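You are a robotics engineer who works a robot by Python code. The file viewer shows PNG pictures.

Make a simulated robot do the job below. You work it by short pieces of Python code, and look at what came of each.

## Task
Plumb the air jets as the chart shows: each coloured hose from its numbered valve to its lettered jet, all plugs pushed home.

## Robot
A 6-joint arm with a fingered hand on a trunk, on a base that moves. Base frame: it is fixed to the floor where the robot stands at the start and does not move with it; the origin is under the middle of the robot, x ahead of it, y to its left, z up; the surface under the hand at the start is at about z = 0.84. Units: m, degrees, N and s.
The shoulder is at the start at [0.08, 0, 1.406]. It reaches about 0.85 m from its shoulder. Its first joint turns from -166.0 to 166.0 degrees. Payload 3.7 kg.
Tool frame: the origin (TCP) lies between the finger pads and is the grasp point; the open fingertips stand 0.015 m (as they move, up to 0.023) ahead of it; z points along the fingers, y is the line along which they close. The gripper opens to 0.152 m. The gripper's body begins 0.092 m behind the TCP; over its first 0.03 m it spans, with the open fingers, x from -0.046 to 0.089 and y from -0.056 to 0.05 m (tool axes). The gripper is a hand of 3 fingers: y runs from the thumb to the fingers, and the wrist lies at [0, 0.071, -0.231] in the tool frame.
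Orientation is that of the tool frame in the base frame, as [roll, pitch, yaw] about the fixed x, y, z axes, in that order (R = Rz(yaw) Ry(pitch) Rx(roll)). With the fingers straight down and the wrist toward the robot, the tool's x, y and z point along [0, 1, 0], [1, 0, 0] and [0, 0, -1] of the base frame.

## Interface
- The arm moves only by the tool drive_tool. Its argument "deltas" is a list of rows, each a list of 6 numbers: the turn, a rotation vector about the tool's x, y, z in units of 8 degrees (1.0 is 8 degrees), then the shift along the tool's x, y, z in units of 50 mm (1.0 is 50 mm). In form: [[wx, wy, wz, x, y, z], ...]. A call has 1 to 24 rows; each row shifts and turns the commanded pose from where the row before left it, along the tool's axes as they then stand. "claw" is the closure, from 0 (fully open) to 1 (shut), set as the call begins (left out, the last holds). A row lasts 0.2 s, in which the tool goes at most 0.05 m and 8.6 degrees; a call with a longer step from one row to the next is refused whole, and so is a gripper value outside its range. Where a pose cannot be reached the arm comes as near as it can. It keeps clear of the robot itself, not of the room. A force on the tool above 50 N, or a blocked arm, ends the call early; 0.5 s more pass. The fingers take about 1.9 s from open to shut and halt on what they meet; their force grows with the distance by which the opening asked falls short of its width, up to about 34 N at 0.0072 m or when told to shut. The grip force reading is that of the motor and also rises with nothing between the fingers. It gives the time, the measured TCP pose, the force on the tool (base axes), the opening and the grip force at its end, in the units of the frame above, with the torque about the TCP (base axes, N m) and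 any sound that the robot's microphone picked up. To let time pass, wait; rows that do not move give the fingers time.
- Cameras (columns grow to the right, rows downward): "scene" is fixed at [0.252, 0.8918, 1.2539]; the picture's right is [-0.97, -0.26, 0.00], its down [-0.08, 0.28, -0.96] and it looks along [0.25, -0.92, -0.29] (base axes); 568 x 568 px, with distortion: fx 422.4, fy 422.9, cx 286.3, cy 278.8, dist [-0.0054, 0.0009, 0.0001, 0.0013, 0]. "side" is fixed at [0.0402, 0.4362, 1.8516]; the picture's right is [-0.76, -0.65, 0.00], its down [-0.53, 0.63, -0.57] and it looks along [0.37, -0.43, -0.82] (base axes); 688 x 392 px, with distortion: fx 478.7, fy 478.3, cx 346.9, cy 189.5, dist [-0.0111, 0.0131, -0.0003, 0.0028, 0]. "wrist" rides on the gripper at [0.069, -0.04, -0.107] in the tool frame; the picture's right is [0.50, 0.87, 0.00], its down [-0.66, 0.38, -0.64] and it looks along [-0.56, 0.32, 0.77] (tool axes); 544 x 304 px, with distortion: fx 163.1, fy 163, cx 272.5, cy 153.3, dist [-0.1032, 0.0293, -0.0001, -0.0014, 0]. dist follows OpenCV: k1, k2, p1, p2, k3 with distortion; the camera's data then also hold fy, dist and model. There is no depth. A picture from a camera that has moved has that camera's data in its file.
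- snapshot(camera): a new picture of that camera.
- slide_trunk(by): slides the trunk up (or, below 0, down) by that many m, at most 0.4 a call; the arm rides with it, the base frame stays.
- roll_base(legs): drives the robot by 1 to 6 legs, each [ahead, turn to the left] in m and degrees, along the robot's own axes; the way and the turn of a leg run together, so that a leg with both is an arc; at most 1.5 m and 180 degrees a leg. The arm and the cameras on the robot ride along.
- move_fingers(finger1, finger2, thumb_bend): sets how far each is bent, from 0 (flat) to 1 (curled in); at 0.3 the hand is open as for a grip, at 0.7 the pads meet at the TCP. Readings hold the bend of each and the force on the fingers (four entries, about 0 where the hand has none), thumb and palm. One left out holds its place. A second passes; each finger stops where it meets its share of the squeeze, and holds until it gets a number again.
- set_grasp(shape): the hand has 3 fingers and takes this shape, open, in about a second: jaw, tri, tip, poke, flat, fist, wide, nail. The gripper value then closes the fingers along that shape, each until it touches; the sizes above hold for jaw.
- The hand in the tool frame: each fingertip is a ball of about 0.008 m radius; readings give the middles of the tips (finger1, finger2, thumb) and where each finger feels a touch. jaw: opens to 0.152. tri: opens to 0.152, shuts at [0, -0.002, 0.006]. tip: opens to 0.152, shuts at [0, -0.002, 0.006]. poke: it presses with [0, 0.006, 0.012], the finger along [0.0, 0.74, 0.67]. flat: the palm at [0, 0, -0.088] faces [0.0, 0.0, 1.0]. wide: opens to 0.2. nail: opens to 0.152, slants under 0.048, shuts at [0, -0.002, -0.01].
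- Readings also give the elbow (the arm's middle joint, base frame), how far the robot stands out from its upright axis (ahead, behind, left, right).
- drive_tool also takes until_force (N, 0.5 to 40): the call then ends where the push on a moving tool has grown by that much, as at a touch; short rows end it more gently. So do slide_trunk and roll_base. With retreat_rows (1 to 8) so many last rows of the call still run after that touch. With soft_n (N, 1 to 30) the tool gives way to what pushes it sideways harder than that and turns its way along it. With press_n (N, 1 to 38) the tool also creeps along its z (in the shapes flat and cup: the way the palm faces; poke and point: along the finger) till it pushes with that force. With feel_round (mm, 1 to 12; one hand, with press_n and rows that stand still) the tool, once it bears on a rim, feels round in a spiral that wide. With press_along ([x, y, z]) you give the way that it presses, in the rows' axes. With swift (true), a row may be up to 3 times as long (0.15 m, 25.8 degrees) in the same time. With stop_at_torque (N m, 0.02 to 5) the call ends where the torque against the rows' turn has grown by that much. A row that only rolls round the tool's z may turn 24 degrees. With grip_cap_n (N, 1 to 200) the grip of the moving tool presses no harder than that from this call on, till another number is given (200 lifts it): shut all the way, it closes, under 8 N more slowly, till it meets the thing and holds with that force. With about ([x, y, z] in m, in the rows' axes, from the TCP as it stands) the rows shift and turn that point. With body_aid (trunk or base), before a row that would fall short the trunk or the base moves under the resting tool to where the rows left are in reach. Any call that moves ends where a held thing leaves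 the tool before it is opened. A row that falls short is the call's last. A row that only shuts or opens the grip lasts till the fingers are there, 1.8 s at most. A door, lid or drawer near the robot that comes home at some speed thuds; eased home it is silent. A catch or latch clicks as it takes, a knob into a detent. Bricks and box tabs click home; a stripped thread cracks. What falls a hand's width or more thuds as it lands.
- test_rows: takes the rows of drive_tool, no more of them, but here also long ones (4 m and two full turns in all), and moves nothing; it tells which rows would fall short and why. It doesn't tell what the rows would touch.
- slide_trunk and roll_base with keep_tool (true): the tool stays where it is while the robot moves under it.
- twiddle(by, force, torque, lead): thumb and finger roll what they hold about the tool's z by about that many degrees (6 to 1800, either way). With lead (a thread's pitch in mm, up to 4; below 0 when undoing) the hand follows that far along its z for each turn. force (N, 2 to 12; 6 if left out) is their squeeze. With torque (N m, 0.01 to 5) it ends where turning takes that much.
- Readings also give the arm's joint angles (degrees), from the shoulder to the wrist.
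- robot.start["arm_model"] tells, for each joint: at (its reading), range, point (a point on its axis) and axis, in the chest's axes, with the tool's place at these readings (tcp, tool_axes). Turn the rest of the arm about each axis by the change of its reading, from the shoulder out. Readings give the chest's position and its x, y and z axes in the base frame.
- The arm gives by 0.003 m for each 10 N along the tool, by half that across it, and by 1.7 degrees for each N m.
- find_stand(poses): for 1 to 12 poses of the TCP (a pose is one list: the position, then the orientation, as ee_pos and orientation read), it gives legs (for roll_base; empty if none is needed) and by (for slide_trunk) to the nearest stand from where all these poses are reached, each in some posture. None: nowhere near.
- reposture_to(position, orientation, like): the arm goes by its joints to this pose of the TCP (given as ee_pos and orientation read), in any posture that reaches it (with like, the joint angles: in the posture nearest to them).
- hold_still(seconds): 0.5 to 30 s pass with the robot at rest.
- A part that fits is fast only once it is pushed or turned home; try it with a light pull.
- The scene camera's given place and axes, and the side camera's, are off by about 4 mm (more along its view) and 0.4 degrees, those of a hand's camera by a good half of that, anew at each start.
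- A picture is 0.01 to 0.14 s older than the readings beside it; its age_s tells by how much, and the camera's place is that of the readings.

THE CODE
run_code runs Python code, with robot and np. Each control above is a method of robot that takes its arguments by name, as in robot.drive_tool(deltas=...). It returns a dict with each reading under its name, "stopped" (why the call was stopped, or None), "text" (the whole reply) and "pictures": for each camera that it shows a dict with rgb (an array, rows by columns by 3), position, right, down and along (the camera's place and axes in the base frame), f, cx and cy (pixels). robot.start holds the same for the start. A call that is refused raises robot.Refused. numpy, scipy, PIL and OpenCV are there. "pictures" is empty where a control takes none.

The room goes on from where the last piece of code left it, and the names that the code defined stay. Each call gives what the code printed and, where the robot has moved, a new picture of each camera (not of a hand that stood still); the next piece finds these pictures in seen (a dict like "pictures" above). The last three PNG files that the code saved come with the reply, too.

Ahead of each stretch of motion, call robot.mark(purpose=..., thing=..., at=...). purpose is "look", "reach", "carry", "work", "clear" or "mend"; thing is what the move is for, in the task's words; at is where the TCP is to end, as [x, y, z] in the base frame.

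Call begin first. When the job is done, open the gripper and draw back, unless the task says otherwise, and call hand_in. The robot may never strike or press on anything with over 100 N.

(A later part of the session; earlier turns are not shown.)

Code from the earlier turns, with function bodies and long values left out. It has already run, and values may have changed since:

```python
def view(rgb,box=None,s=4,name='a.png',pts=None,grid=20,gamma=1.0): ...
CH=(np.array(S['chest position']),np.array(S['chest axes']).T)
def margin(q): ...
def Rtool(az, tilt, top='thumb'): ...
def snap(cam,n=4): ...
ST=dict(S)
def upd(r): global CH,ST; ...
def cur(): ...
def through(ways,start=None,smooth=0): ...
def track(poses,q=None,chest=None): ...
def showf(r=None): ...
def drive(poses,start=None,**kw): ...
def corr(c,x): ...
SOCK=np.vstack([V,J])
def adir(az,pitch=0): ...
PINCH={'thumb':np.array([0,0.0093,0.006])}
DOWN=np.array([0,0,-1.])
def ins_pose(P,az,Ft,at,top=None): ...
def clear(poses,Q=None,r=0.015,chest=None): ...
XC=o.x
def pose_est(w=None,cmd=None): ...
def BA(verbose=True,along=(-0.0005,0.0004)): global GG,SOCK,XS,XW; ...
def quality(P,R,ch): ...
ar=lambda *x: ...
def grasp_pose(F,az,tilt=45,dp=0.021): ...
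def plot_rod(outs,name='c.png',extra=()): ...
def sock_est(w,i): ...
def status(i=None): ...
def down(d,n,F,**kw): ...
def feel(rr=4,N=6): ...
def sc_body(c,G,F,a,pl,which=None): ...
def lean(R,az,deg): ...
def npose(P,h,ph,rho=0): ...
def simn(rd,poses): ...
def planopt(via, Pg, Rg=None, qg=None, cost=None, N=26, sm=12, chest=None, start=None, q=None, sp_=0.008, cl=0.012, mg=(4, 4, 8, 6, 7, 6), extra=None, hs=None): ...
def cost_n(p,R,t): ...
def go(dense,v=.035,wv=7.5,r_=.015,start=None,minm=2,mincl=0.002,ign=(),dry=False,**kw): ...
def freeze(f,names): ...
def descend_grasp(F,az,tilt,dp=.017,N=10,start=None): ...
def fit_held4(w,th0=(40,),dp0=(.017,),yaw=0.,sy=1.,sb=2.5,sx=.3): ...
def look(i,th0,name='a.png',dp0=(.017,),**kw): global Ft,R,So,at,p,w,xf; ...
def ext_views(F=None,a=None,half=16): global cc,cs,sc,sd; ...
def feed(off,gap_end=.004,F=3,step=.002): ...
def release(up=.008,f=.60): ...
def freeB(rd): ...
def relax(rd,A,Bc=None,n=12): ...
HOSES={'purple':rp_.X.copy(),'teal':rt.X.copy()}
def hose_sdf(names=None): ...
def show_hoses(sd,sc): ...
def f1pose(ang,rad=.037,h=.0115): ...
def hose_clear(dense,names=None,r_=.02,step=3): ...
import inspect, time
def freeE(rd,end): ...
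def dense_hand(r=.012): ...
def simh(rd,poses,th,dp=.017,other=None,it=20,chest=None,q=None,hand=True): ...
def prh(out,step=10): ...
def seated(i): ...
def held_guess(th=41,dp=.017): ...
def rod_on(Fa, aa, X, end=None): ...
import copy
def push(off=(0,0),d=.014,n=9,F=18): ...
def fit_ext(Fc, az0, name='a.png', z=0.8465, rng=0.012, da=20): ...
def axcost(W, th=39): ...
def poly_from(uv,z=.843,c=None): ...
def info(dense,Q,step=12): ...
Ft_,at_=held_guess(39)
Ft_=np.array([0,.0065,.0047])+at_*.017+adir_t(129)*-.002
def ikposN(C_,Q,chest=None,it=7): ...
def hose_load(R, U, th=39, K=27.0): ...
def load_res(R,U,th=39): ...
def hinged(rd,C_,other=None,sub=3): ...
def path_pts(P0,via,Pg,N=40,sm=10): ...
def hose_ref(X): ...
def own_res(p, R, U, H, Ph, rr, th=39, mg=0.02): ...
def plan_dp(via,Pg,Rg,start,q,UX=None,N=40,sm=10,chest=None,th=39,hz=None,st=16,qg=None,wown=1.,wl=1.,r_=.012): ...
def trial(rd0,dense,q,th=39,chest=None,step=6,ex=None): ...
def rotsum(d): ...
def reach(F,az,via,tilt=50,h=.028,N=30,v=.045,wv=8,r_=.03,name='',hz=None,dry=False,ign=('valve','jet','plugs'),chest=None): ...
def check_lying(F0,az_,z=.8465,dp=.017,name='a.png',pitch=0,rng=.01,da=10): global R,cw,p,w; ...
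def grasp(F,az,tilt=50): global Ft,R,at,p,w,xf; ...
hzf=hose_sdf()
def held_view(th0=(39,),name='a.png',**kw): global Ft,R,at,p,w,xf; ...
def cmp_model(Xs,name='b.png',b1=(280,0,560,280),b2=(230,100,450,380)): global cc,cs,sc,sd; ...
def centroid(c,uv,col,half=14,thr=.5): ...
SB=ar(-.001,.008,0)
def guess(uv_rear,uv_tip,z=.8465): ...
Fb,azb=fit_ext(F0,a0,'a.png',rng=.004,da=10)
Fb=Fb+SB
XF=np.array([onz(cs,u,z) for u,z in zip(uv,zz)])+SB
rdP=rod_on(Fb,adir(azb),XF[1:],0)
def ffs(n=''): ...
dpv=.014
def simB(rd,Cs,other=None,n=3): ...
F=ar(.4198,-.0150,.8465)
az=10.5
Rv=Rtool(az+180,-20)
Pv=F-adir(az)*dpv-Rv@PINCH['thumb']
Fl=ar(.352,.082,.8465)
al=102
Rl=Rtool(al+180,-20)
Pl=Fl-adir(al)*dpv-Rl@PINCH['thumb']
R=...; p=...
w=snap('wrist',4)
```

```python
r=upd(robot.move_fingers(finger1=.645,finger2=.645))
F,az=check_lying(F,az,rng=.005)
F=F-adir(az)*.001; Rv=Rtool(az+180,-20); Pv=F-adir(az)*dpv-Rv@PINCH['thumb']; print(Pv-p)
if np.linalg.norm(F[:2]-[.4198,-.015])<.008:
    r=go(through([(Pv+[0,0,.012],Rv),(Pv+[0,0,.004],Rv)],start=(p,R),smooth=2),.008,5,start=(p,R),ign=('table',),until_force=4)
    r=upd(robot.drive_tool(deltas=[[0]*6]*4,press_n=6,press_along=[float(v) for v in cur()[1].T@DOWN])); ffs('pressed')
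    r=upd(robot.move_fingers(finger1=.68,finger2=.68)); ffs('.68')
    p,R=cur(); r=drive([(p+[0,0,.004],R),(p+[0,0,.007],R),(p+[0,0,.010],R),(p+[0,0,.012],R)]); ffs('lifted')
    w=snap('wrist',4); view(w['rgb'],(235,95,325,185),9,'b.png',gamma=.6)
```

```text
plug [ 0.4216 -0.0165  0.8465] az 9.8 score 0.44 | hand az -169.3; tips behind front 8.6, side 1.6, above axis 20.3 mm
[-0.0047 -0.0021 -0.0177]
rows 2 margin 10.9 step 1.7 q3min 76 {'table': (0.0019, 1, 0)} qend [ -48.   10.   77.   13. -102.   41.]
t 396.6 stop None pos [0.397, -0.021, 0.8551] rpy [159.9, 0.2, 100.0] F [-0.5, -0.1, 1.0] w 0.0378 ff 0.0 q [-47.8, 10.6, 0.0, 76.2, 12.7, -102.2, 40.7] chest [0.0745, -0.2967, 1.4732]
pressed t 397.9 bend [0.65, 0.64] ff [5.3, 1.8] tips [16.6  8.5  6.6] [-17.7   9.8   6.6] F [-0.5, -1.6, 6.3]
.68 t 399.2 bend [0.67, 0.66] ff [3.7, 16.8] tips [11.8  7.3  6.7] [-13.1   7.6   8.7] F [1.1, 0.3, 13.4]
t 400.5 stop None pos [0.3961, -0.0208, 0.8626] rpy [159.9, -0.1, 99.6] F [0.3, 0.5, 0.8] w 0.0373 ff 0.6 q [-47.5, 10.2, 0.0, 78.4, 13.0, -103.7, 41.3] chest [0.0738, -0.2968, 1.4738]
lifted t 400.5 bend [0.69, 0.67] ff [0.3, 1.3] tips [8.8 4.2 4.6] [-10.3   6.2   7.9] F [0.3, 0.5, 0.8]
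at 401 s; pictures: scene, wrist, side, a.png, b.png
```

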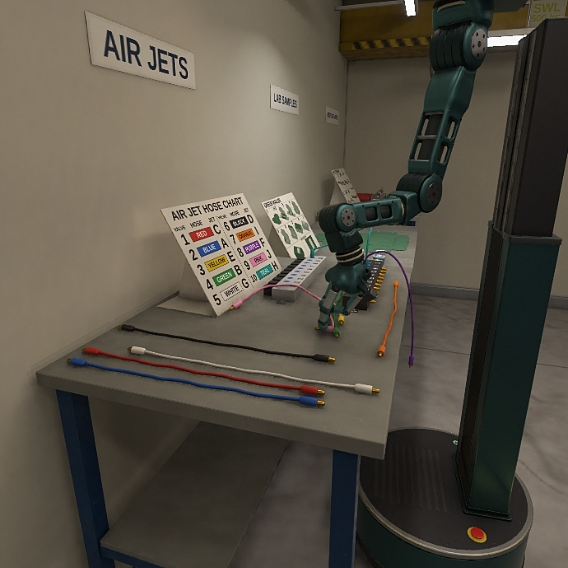

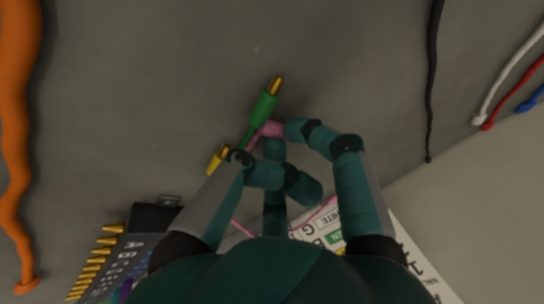

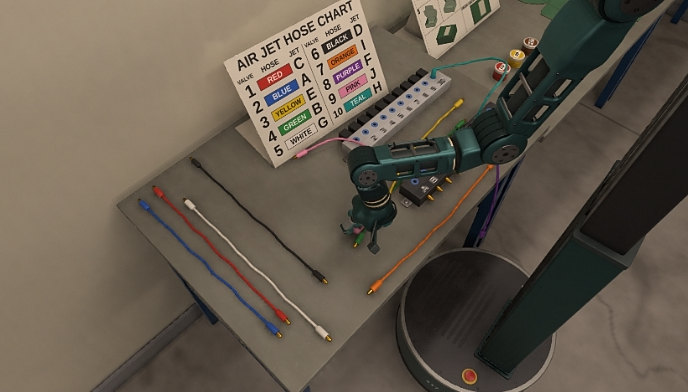

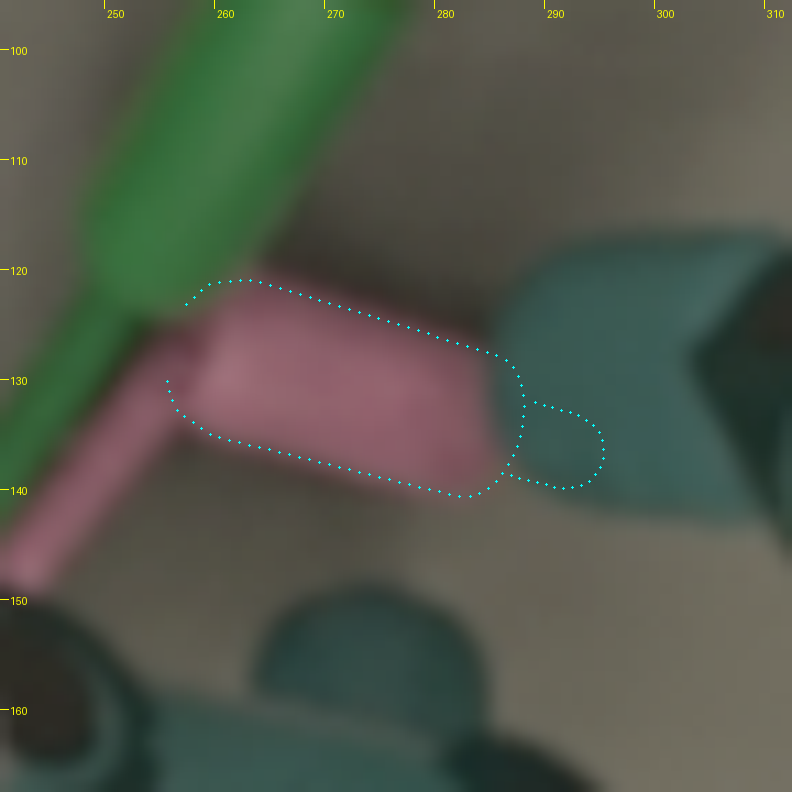

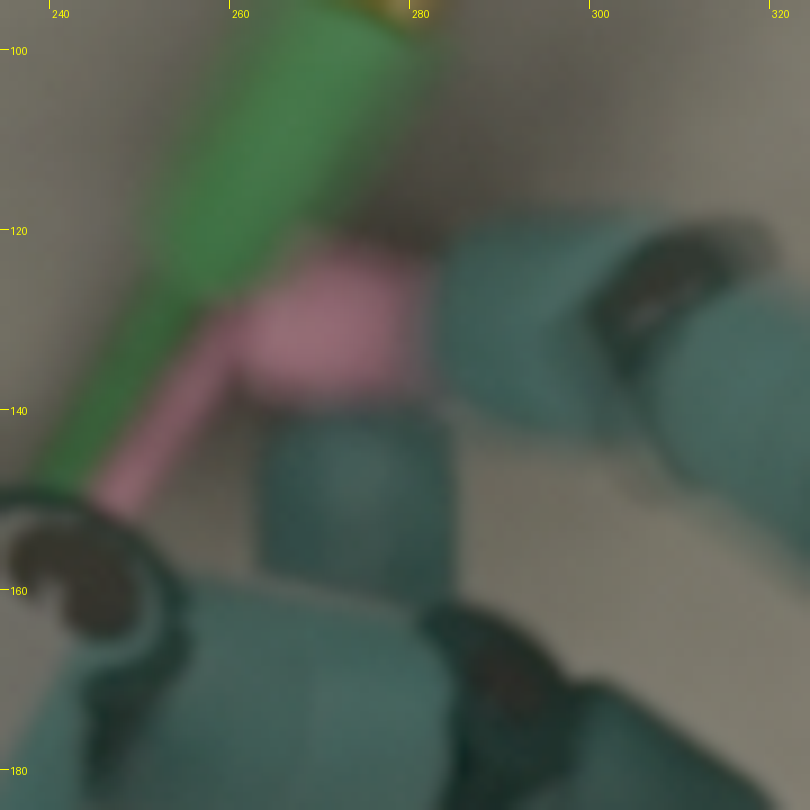

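```python
r=upd(robot.move_fingers(finger1=.64,finger2=.64)); ffs()
F,az=check_lying(F,az,rng=.005,name='c.png')
F=F-adir(az)*.001; dpv=.0125; Rv=Rtool(az+180,-20); Pv=F-adir(az)*dpv-Rv@PINCH['thumb']; print(Pv-p)
if np.linalg.norm(F[:2]-[.4198,-.015])<.008:
    r=go(through([(Pv+[0,0,.009],Rv),(Pv+[0,0,.004],Rv)],start=(p,R),smooth=2),.006,5,start=(p,R),ign=('table',),until_force=4)
    r=upd(robot.drive_tool(deltas=[[0]*6]*4,press_n=9,press_along=[float(v) for v in cur()[1].T@DOWN])); ffs('pressed'); showf()
    F2,az2=check_lying(F,az,rng=.004,name='a.png'); view(w['rgb'],(235,95,325,185),9,'b.png',gamma=.6)
```

```text
t 402.2 bend [0.64, 0.64] ff [0.0, 0.0] tips [16.3  8.6  5.7] [-17.2   9.8   7.1] F [-0.2, 0.1, 0.1]
plug [ 0.4147 -0.014   0.8465] az 7.9 score 0.42 | hand az -170.4; tips behind front 8.6, side -4.2, above axis 12.5 mm
[-0.0044  0.0035 -0.011 ]
rows 2 margin 12.3 step 2.4 q3min 76 {'table': (0.0019, 1, 0)} qend [ -49.   10.   77.   14. -102.   44.]
t 403.1 stop None pos [0.3921, -0.0171, 0.8556] rpy [160.0, -0.1, 98.2] F [0.1, -0.7, -0.2] w 0.0376 ff 0.0 q [-48.5, 10.6, 0.0, 76.4, 13.6, -101.5, 43.4] chest [0.0737, -0.2965, 1.4738]
pressed t 404.4 bend [0.63, 0.64] ff [2.2, 7.3] tips [18.7 11.4  6.6] [-17.2   9.8   7.1] F [-0.3, 0.3, 9.8]
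bend [0.63, 0.64, 0.99] forces [2.2, 7.3, 0.0, 0.0, 0.0, 0.0] tips [[0.0187, 0.0114, 0.0066], [-0.0172, 0.0098, 0.0071], [0.0003, 0.0299, -0.0396]] {'touch': [[0.0198, 0.0065, 0.0162], [-0.0182, 0.005, 0.0158], None]}
plug [ 0.4134 -0.0131  0.8465] az 8.8 score 0.45 | hand az -171.9; tips behind front 8.4, side 0.6, above axis 3.8 mm
at 404 s; pictures: scene, wrist, side, c.png, a.png, b.png
```

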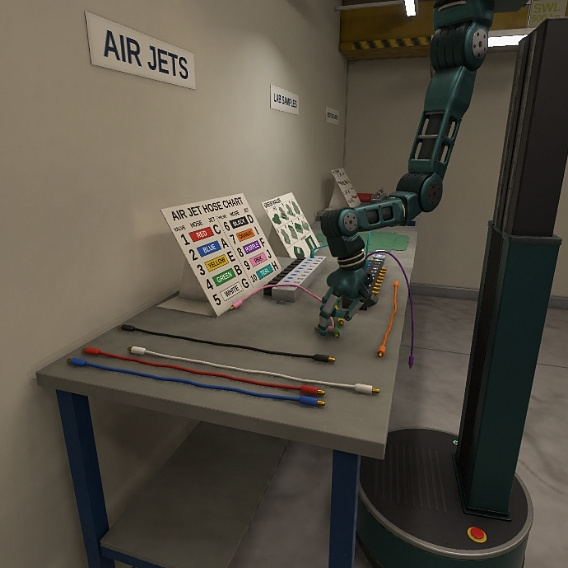

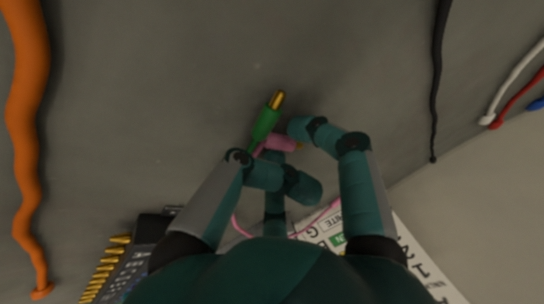

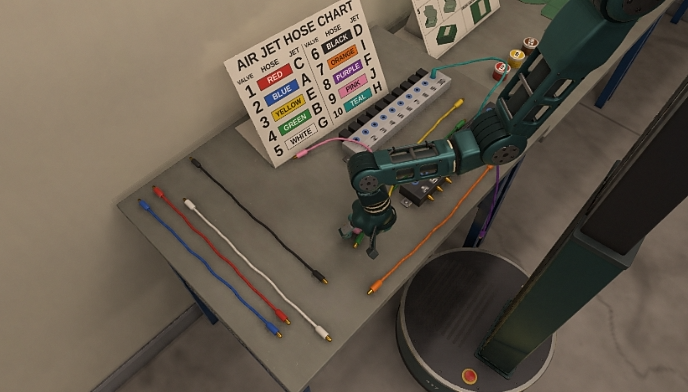

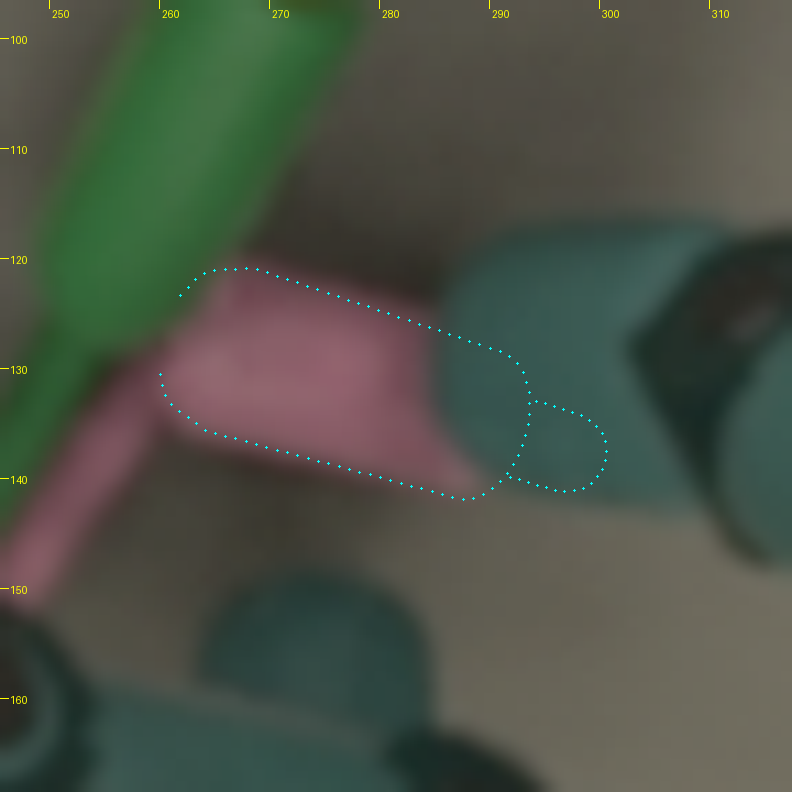

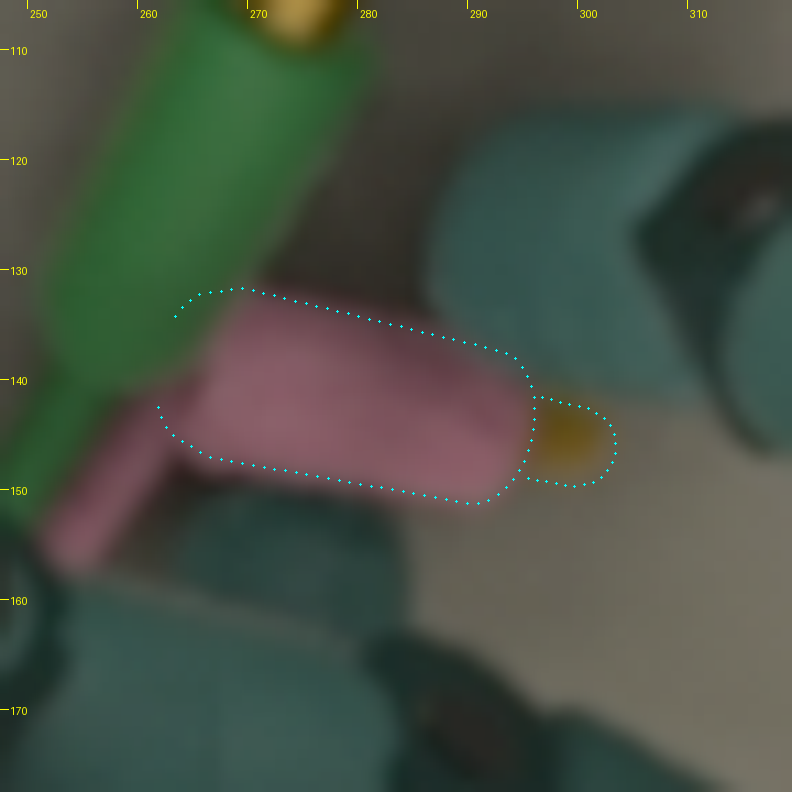

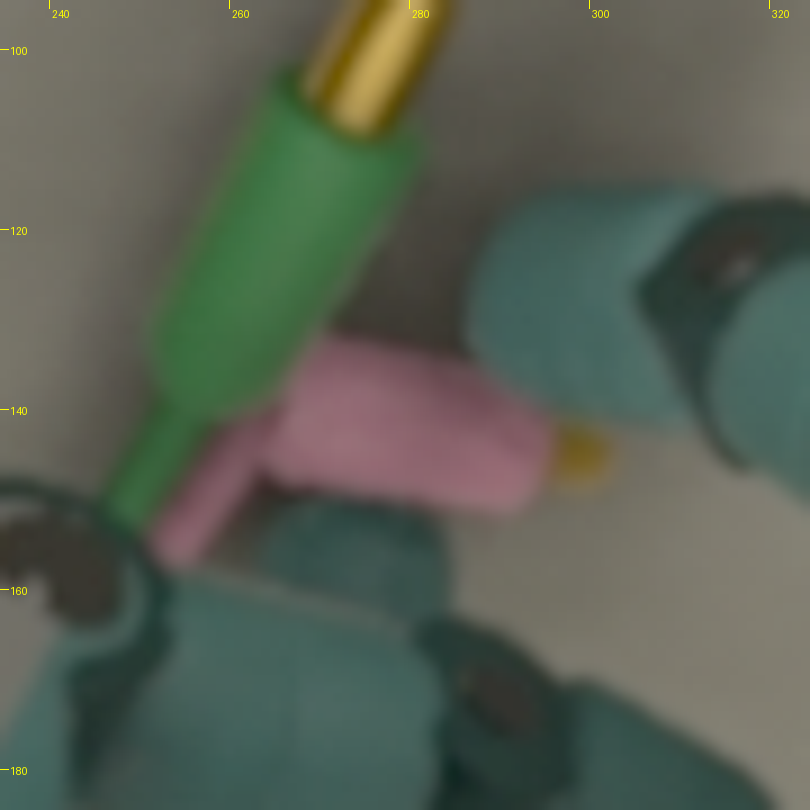

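```python
r=upd(robot.move_fingers(finger1=1,finger2=1)); ffs('closed')
if min(ST['finger forces'][:2])>4 and ST['fingertips'][0][0]-ST['fingertips'][1][0]>.02:
    p,R=cur(); r=drive([(p+[0,0,.004],R),(p+[0.001,0,.008],R),(p+[0.004,0.001,.012],R)]); ffs('lifted')
    if min(ST['finger forces'][:2])>4 and not r['stopped']:
        p,R=cur(); dpv=.009; Fl=ar(.388,.088,.8465); al=97; Rl=Rtool(al+180,-20); Pl=Fl-adir(al)*dpv-Rl@PINCH['thumb']
        d=through([(ar(.408,.03,p[2]+.002),Rtool(180+52,-20)),(Pl+[.002,-.003,.010],Rl),(Pl+[0,0,.005],Rl)],smooth=3)
        robot.mark(purpose='mend',thing='lay the pink plug in the clear',at=[float(v) for v in Pl])
        r=go(d,.015,7.5,ign=('table',)); ffs('laid')
w=snap('wrist',4); view(w['rgb'],(235,95,325,185),9,'a.png',gamma=.6)
```

```text
closed t 405.6 bend [0.68, 0.68] ff [12.9, 13.4] tips [11.7  7.4  3.8] [-11.1   6.8   4.3] F [0.6, -1.9, 9.3]
t 406.5 stop None pos [0.3969, -0.0158, 0.8617] rpy [160.2, 0.0, 98.0] F [-0.4, -0.7, -0.8] w 0.0384 ff 7.9 q [-48.2, 11.2, 0.0, 76.9, 13.7, -102.9, 43.4] chest [0.0729, -0.2959, 1.4732]
lifted t 406.5 bend [0.68, 0.67] ff [8.1, 7.9] tips [11.7  7.4  3.8] [-11.1   6.8   4.3] F [-0.4, -0.7, -0.8]
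rows 14 margin 8.9 step 7.1 q3min 55 {'table': (0.0029, 13, 0)} qend [-54.  24.  56. -13. -95. -41.]
t 409.8 stop None pos [0.39, 0.0707, 0.8553] rpy [160.0, 0.0, -173.1] F [-0.4, 0.2, 0.2] w 0.0382 ff 8.3 q [-53.8, 24.6, 0.0, 54.9, -13.0, -94.6, -40.3] chest [0.0729, -0.2956, 1.4732]
laid t 409.8 bend [0.68, 0.68] ff [7.9, 7.8] tips [11.7  7.4  3.8] [-11.1   6.8   4.3] F [-0.4, 0.2, 0.2]
at 410 s; pictures: scene, wrist, side, a.png
```

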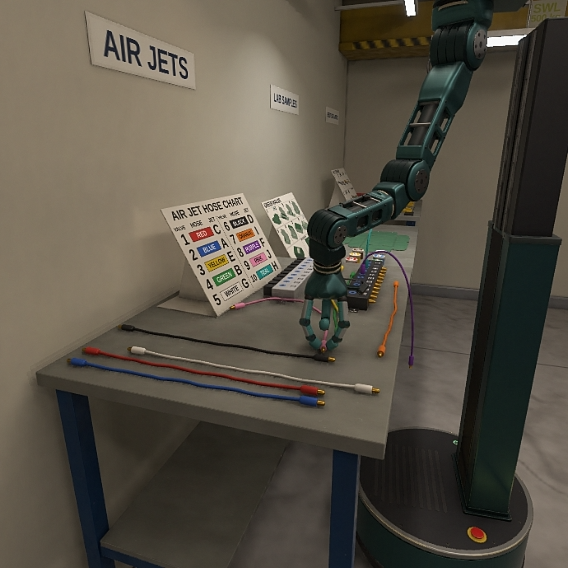

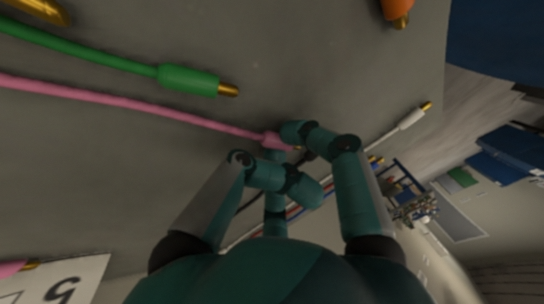

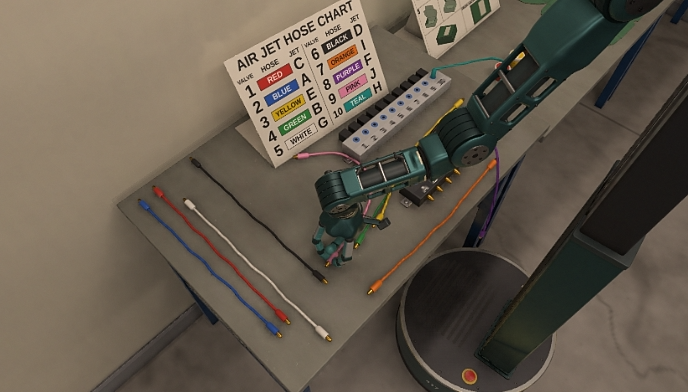

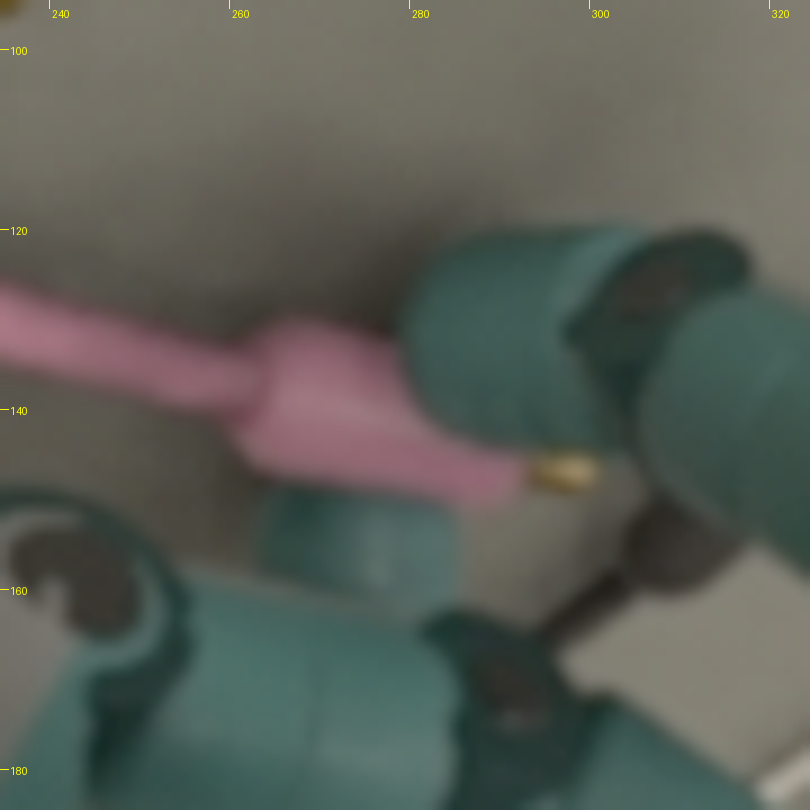

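```python
p,R=cur(); r=drive([(p-[0,0,.002],R)],until_force=3)
r=upd(robot.move_fingers(finger1=.645,finger2=.645)); ffs()
F,az=check_lying(Fl,al,rng=.008,name='c.png')
Pg,Rg=grasp_pose(F,az,50,.017); p,R=cur()
d,r=reach(F,az,[p+[0,0,.035],p+[0.005,-.005,.075],Pg+[.002,-.005,.06]],N=20,r_=.018,name='plug of the pink hose',ign=('table',),hz=hzf)
F,az=check_lying(F,az,rng=.008)
```

```text
t 410.3 stop None pos [0.3901, 0.0701, 0.8533] rpy [160.0, 0.0, -173.1] F [0.4, 0.7, 1.1] w 0.0382 ff 7.6 q [-53.9, 24.7, 0.0, 54.3, -13.0, -94.2, -40.1] chest [0.073, -0.2957, 1.4732]
 t 411.2 bend [0.63, 0.64] ff [0.1, 0.1] tips [17.5 11.4  6.2] [-17.6  10.5   6.3] F [0.1, -0.2, 0.0]
plug [0.3854 0.0885 0.8465] az 84.8 score 0.48 | hand az -83.2; tips behind front 5.8, side -3.3, above axis 4.2 mm
dp cost 21.9
turn 190 hoses (0.163, 18)
rows 25 margin 7.0 step 6.3 q3min 52 {'table': (0.0027, 0, 4)} qend [-32.   1.  61. 111. -56.  56.]
t 417.3 stop None pos [0.3841, 0.07, 0.8851] rpy [-130.0, 0.0, -5.1] F [0.7, 0.2, 0.3] w 0.0376 ff 0.1 q [-32.2, 0.8, 0.0, 61.0, 111.1, -56.0, 55.3] chest [0.0726, -0.2959, 1.4732]
plug [0.3835 0.0922 0.8465] az 85.9 score 0.46 | hand az 84.9; tips behind front 24.2, side -1.8, above axis 26.9 mm
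at 417 s; pictures: scene, wrist, side, c.png, a.png
```

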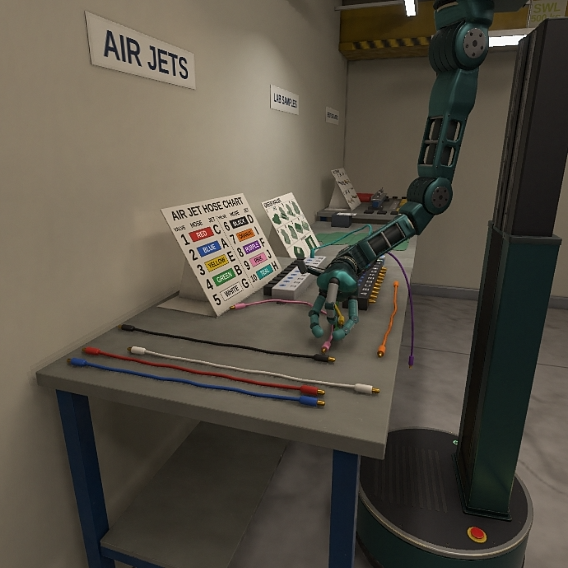

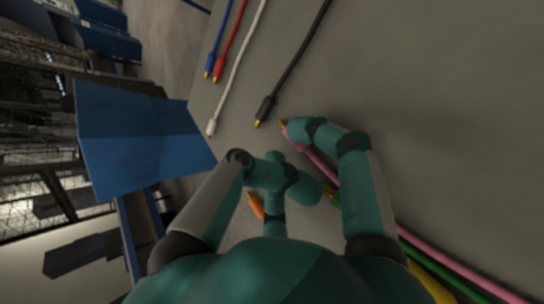

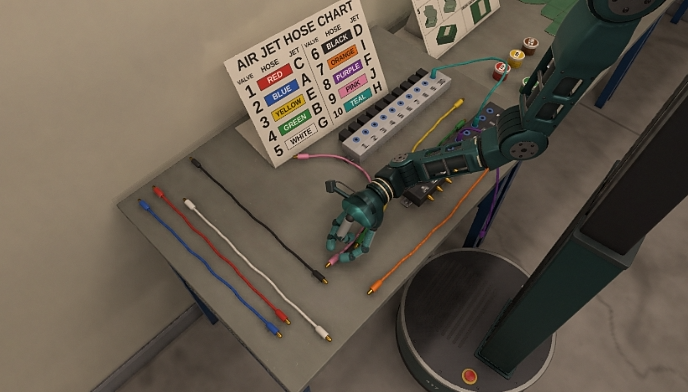

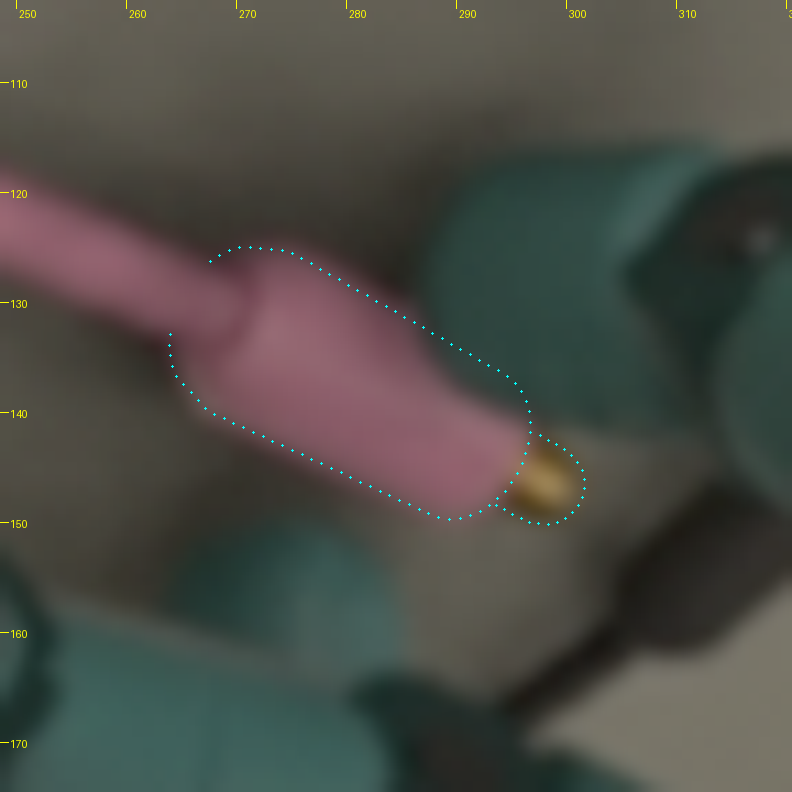

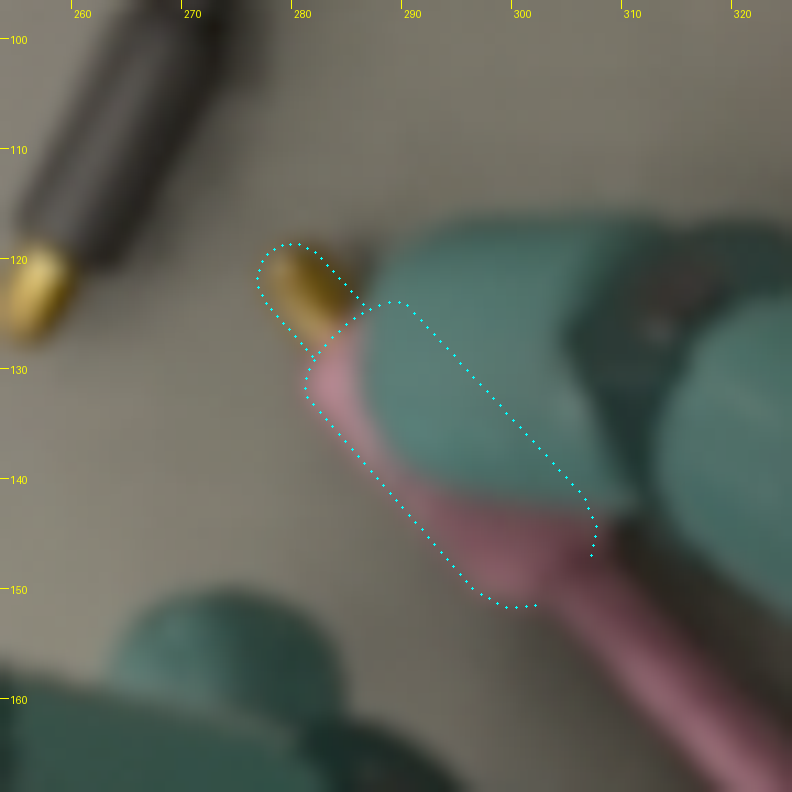

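```python
srcdp=inspect.getsource(plan_dp)
srcdp=srcdp.replace('wl=1.,r_=.012):','wl=1.,r_=.012,wxz=0.,lr=None):\n    load_res=lr or globals()["load_res"]').replace("        Qg=Qn.reshape","        c+=(wxz*R[:,2,0])**2\n        Qg=Qn.reshape").replace("r=[np.zeros((len(p),1))]","r=[wxz*R[:,2,0][:,None]]")
open('/tmp/dp2.py','w').write(srcdp); exec(compile(srcdp,'/tmp/dp2.py','exec'))
def lrB(R,U,th=39):
    kp,ks=hose_load(R,U,th); return np.stack([np.maximum(0,kp+2-.3*np.abs(ks))/3,np.maximum(0,np.hypot(kp,ks)-21)/3],-1)
def lrA(R,U,th=39):
    kp,ks=hose_load(R,U,th); return np.stack([kp/14,np.maximum(0,np.abs(kp)-14)/2,np.maximum(0,kp-1)/1.5,ks/2.5],-1)
sd=snap('side',6); sc=snap('scene',6); cs=corr(sd,XS); cc=corr(sc,XC); cc['cx']+=1.
rdP=rod_on(Fb,adir(azb),XF[1:],0); rdP.mu=1.0; relax(rdP,(Fb,adir(azb)),None,2)
simB(rdP,[(Fb+(F-Fb)*t+[0,0,.006*np.sin(np.pi*t)**.5],adir(azb+(az-azb)*t)) for t in np.linspace(0,1,25)])
cmp_model([rdP.X-SB],'c.png',b1=(270,120,430,280),b2=(210,240,370,370))
Pg0,Rg0=grasp_pose(F,az,50,.017); q0_=quality(Pg0,Rg0,CH)[1]
Pj,Rj=ins_pose(SOCK[19]+[0,0,.0145+.016],-18,Ft_,at_); m,qj,_=quality(Pj,Rj,CH); print(m,qj)
for viaP in ([ar(.38,.05,1.0),ar(.39,-.05,1.15),ar(.41,-.25,1.12),ar(.41,-.45,1.02),ar(.38,-.53,.97)],
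             [ar(.37,.07,1.05),ar(.37,.03,1.24),ar(.41,-.10,1.25),ar(.43,-.30,1.14),ar(.42,-.46,1.02),ar(.38,-.53,.97)],
             [ar(.37,.07,1.05),ar(.38,.05,1.28),ar(.44,-.03,1.30),ar(.46,-.25,1.16),ar(.43,-.46,1.02),ar(.38,-.53,.97)]):
    C_=path_pts(Pg0,[Pg0+[0,0,.04]]+viaP,Pj,40); U,Xs=hinged(rdP,C_+[0,0,-.005])
    print([ (np.round(X[-2],3).tolist(),round(np.degrees(np.arctan2(*(X[-1]-X[-3])[1::-1])))) for X in Xs[9::6]])
```

```text
17.79281546398147 [ 45.8438  17.9112  76.8173   0.4344 -93.8488 154.2072]
[([0.657, -0.096, 0.848], 38), ([0.651, -0.086, 0.848], 4), ([0.649, -0.079, 0.847], 25), ([0.647, -0.075, 0.847], 38), ([0.619, -0.091, 0.846], 45), ([0.581, -0.136, 0.851], 61)]
[([0.649, -0.099, 0.848], -21), ([0.601, -0.08, 0.855], -19), ([0.598, -0.093, 0.848], 20), ([0.598, -0.093, 0.847], 45), ([0.597, -0.092, 0.847], 48), ([0.555, -0.13, 0.847], 61)]
[([0.648, -0.1, 0.847], -29), ([0.558, -0.051, 0.86], -25), ([0.554, -0.067, 0.849], 29), ([0.552, -0.068, 0.847], 64), ([0.55, -0.066, 0.847], 69), ([0.53, -0.126, 0.847], 69)]
at 417 s; pictures: c.png
```

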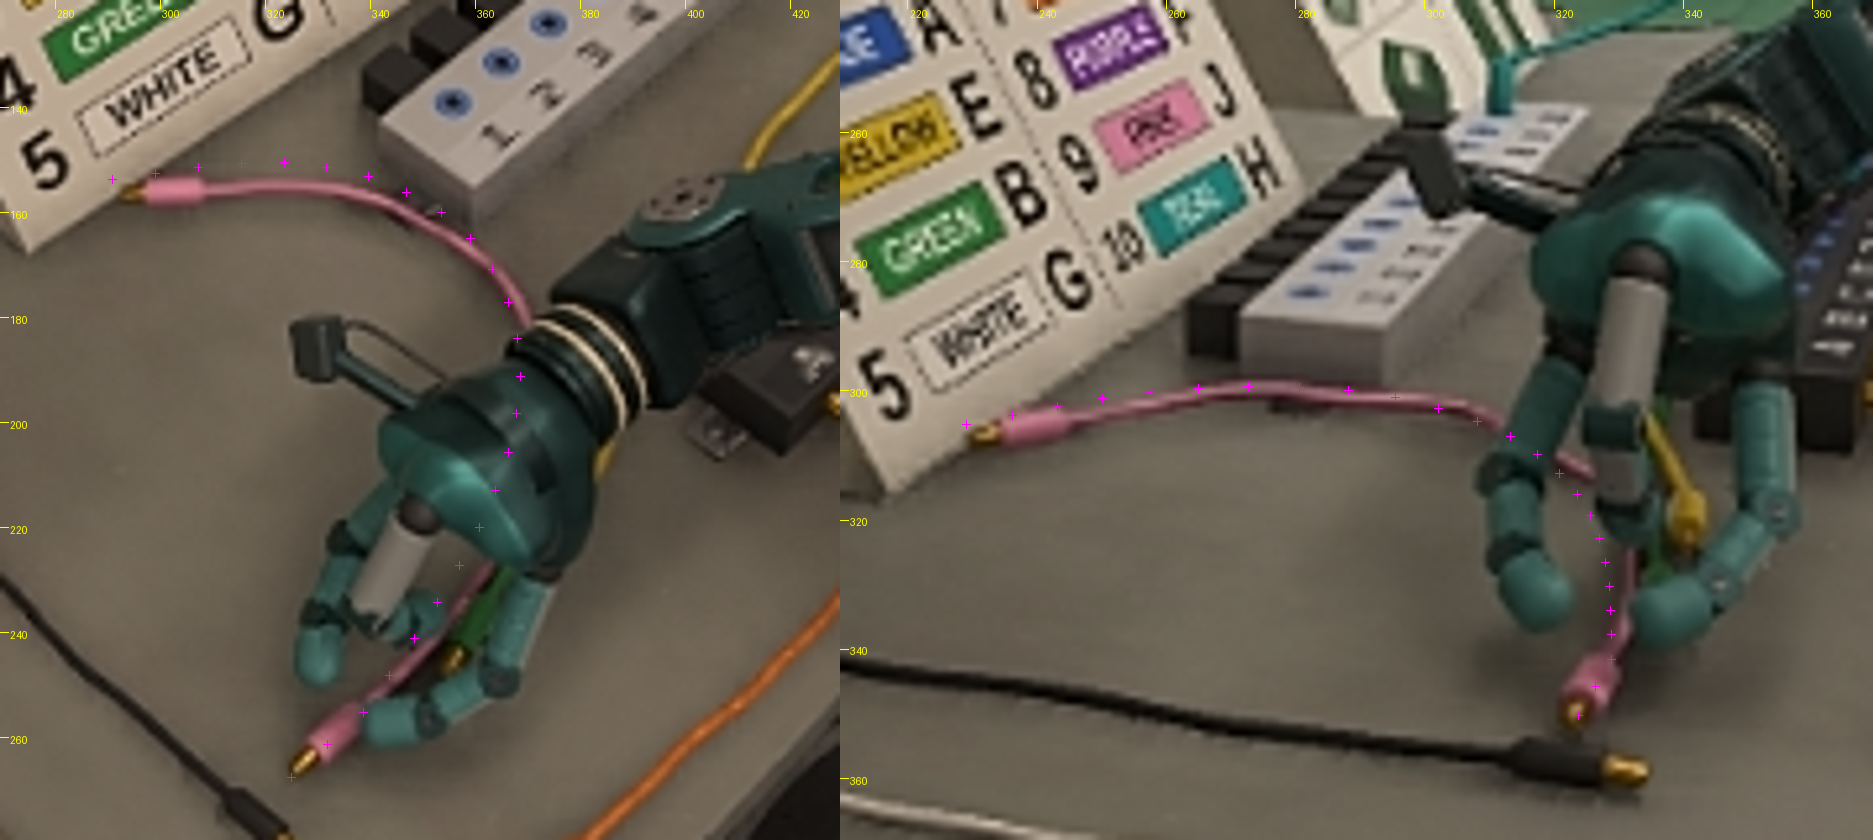

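```python
def trialB(rd0,dense,q,end,name='a.png',th=39,step=6,other=None,chest=None):
    ps=dense[::2]+[dense[-1]]; rd=copy.deepcopy(rd0); o=simh(rd,ps,th,q=q,chest=chest,other=other); prh(o,step); plot_rod(o[::step]+[o[-1]],name,extra=list(HOSES.values())); return o
cands={'low':[ar(.34,.06,1.0),ar(.27,.0,1.17),ar(.33,-.14,1.2),ar(.41,-.34,1.10),ar(.42,-.47,1.01),ar(.38,-.53,.97)],
       'high':[ar(.37,.07,1.05),ar(.36,.02,1.30),ar(.42,-.06,1.30),ar(.45,-.27,1.15),ar(.43,-.46,1.02),ar(.38,-.53,.97)]}
R_={}
for (k,v),nm in zip(cands.items(),('a.png','b.png')):
    v=[Pg0+[0,0,.04]]+v; C_=path_pts(Pg0,v,Pj,44); UX=hinged(rdP,C_+[0,0,-.005])
    d_,Q_=plan_dp(v,Pj,Rj,(Pg0,Rg0),q0_,UX,N=44,qg=qj,hz=hzf,wxz=8,lr=lrB); print(k,rotsum(d_),min(margin(x) for x in Q_),clear(d_,track(d_,q=q0_),.012)); info(d_,Q_,18)
    R_[k]=(v,d_,trialB(rdP,d_,q0_,0,nm,step=9))
```

```text
dp cost 453.4
low 217.50604051595192 7.9900769265042015 {'table': (-0.001, 0, 1), 'jet': (0.035, 0, 15), 'plugs': (0.037, 219, 5), 'column': (0.012, 93, 16)}
[0.382 0.074 0.857] head   85 pitch  -1 xz 0.00 [-32.   6.  46. 116. -60.  46.]
[0.365 0.069 0.938] head   90 pitch   7 xz -0.00 [-29.  -2.  69. 111. -67.  61.]
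[0.334 0.054 1.016] head   95 pitch  12 xz 0.00 [-26.  -9.  90. 108. -71.  75.]
[0.303 0.028 1.09 ] head  100 pitch  15 xz -0.00 [-22. -15. 109. 106. -76.  90.]
[ 0.274 -0.     1.163] head  103 pitch  16 xz 0.00 [-16. -18. 126. 106. -80. 105.]
[ 0.301 -0.072  1.185] head   96 pitch  14 xz -0.00 [  7. -19. 134. 109. -94. 117.]
[ 0.333 -0.147  1.195] head   78 pitch  12 xz 0.00 [  36.  -21.  139.  113. -102.  123.]
[ 0.362 -0.219  1.16 ] head   54 pitch   7 xz -0.00 [  59.  -25.  139.  107. -107.  118.]
[ 0.39  -0.291  1.125] head   30 pitch   0 xz -0.00 [ 70. -30. 139.  94. -98. 110.]
[ 0.412 -0.362  1.085] head    7 pitch  -8 xz -0.00 [ 63. -32. 139.  76. -73. 111.]
[ 0.417 -0.431  1.037] head  350 pitch -20 xz -0.00 [ 53. -26. 134.  49. -56. 130.]
[ 0.402 -0.498  0.992] head  341 pitch -45 xz 0.01 [ 50.  -8. 124.  21. -75. 152.]
[ 0.363 -0.54   0.934] head  342 pitch -83 xz -0.00 [ 47.  14.  87.   3. -94. 154.]
[0.382 0.074 0.857] kap   6.8 side  21.1 hand 0.004 (0, 26) mid [ 0.458 -0.139  0.843] tail [ 0.66  -0.097  0.848] az   52 pitch   2
[0.365 0.069 0.938] kap  36.9 side  18.9 hand 0.011 (0, 26) mid [ 0.451 -0.122  0.846] tail [ 0.659 -0.097  0.848] az   47 pitch   3
[0.334 0.054 1.016] kap  56.8 side  19.6 hand 0.016 (0, 26) mid [ 0.432 -0.086  0.862] tail [ 0.654 -0.092  0.848] az   29 pitch   4
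[0.303 0.028 1.09 ] kap  70.4 side  37.2 hand 0.014 (0, 3) mid [ 0.428 -0.028  0.903] tail [ 0.648 -0.096  0.847] az  -14 pitch   1
[ 0.274 -0.     1.163] kap  72.6 side  36.2 hand 0.015 (0, 3) mid [ 0.391 -0.034  0.963] tail [ 0.594 -0.083  0.848] az  -13 pitch -13
[ 0.301 -0.072  1.185] kap  83.1 side  27.2 hand 0.016 (0, 2) mid [ 0.389 -0.081  0.97 ] tail [ 0.59  -0.087  0.848] az   -1 pitch -11
[ 0.333 -0.147  1.195] kap  88.6 side  17.4 hand 0.017 (0, 1) mid [ 0.399 -0.138  0.974] tail [ 0.59  -0.092  0.847] az   13 pitch -11
[ 0.362 -0.219  1.16 ] kap  90.8 side   3.4 hand 0.018 (0, 1) mid [ 0.405 -0.196  0.938] tail [ 0.59  -0.093  0.846] az   27 pitch  -1
[ 0.39  -0.291  1.125] kap  90.2 side  -5.2 hand 0.016 (0, 12) mid [ 0.426 -0.244  0.908] tail [ 0.588 -0.089  0.847] az   41 pitch   2
[ 0.412 -0.362  1.085] kap  84.8 side -20.8 hand 0.013 (0, 12) mid [ 0.447 -0.274  0.885] tail [ 0.585 -0.087  0.847] az   50 pitch   2
[ 0.417 -0.431  1.037] kap  66.7 side -49.1 hand 0.007 (0, 13) mid [ 0.464 -0.29   0.874] tail [ 0.583 -0.086  0.847] az   56 pitch   2
[ 0.402 -0.498  0.992] kap  26.6 side -79.3 hand -0.002 (0, 14) mid [ 0.468 -0.306  0.892] tail [ 0.576 -0.094  0.847] az   60 pitch   1
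[ 0.363 -0.54   0.934] kap  20.3 side -86.8 hand -0.004 (0, 14) mid [ 0.436 -0.34   0.88 ] tail [ 0.556 -0.13   0.846] az   60 pitch  -2
[ 0.357 -0.543  0.922] kap  17.5 side -87.0 hand -0.005 (0, 14) mid [ 0.435 -0.343  0.876] tail [ 0.556 -0.131  0.846] az   60 pitch  -2
dp cost 51.1
high 212.20514876510535 8.002773571836883 {'table': (-0.001, 0, 1), 'jet': (0.035, 0, 15), 'plugs': (0.037, 219, 5), 'column': (0.012, 164, 16)}
[0.382 0.074 0.857] head   85 pitch  -1 xz 0.00 [-32.   6.  46. 116. -60.  46.]
[0.378 0.073 0.955] head   82 pitch  11 xz 0.00 [-32.  -5.  72. 121. -59.  54.]
[0.37  0.069 1.053] head   80 pitch  20 xz 0.00 [-33. -12.  93. 125. -55.  60.]
[0.366 0.05  1.149] head   78 pitch  28 xz -0.00 [-31. -17. 111. 125. -49.  69.]
[0.362 0.031 1.245] head   77 pitch  34 xz -0.00 [-29. -18. 128. 121. -44.  82.]
[ 0.385 -0.014  1.3  ] head   73 pitch  36 xz -0.00 [-16. -17. 138. 115. -46.  98.]
[ 0.425 -0.092  1.277] head   65 pitch  29 xz -0.00 [  7. -18. 139. 110. -59. 110.]
[ 0.436 -0.172  1.22 ] head   53 pitch  18 xz -0.00 [ 29. -21. 139. 104. -74. 115.]
[ 0.447 -0.251  1.164] head   37 pitch   7 xz -0.00 [ 44. -24. 139.  93. -77. 114.]
[ 0.444 -0.331  1.108] head   17 pitch  -5 xz -0.00 [ 52. -27. 139.  76. -70. 116.]
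[ 0.435 -0.412  1.053] head  357 pitch -19 xz -0.00 [ 50. -23. 136.  51. -60. 131.]
[ 0.41  -0.488  1.   ] head  344 pitch -43 xz 0.01 [ 48.  -9. 126.  23. -75. 151.]
[ 0.364 -0.539  0.936] head  341 pitch -83 xz 0.00 [ 46.  14.  88.   3. -95. 154.]
[0.382 0.074 0.857] kap   6.8 side  21.1 hand 0.004 (0, 26) mid [ 0.458 -0.139  0.843] tail [ 0.66  -0.097  0.848] az   52 pitch   2
[0.378 0.073 0.955] kap  37.7 side  23.6 hand 0.012 (0, 26) mid [ 0.451 -0.115  0.849] tail [ 0.659 -0.097  0.848] az   46 pitch   3
[0.37  0.069 1.053] kap  57.6 side  18.4 hand 0.017 (0, 26) mid [ 0.435 -0.062  0.875] tail [ 0.653 -0.091  0.848] az   23 pitch   4
[0.366 0.05  1.149] kap  71.3 side  29.8 hand 0.016 (0, 3) mid [ 0.454 -0.     0.939] tail [ 0.647 -0.097  0.847] az  -26 pitch  -4
[0.362 0.031 1.245] kap  68.1 side  28.3 hand 0.016 (0, 3) mid [ 0.439 -0.006  1.026] tail [ 0.593 -0.073  0.855] az  -23 pitch -32
[ 0.385 -0.014  1.3  ] kap  73.0 side  10.0 hand 0.019 (0, 2) mid [ 0.419 -0.024  1.067] tail [ 0.535 -0.052  0.86 ] az  -13 pitch -47
[ 0.425 -0.092  1.277] kap  73.7 side -10.6 hand 0.019 (0, 14) mid [ 0.406 -0.1    1.043] tail [ 0.531 -0.061  0.854] az   16 pitch -29
[ 0.436 -0.172  1.22 ] kap  78.5 side  -6.4 hand 0.020 (0, 14) mid [ 0.41  -0.187  0.989] tail [ 0.534 -0.07   0.847] az   40 pitch  -8
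[ 0.447 -0.251  1.164] kap  87.0 side   2.2 hand 0.019 (0, 1) mid [ 0.431 -0.248  0.935] tail [ 0.534 -0.07   0.847] az   56 pitch   1
[ 0.444 -0.331  1.108] kap  90.5 side  -2.4 hand 0.017 (0, 12) mid [ 0.447 -0.28   0.892] tail [ 0.53  -0.067  0.847] az   67 pitch   3
[ 0.435 -0.412  1.053] kap  78.1 side -33.3 hand 0.010 (0, 12) mid [ 0.449 -0.29   0.871] tail [ 0.53  -0.067  0.847] az   67 pitch   2
[ 0.41  -0.488  1.   ] kap  41.5 side -67.9 hand 0.001 (0, 13) mid [ 0.45  -0.311  0.876] tail [ 0.523 -0.083  0.847] az   72 pitch   0
[ 0.364 -0.539  0.936] kap  26.8 side -83.5 hand -0.003 (0, 14) mid [ 0.408 -0.34   0.863] tail [ 0.511 -0.122  0.847] az   64 pitch   1
[ 0.357 -0.543  0.922] kap  23.9 side -86.8 hand -0.003 (0, 14) mid [ 0.404 -0.341  0.862] tail [ 0.51  -0.125  0.847] az   63 pitch   2
at 417 s; pictures: a.png, b.png
```

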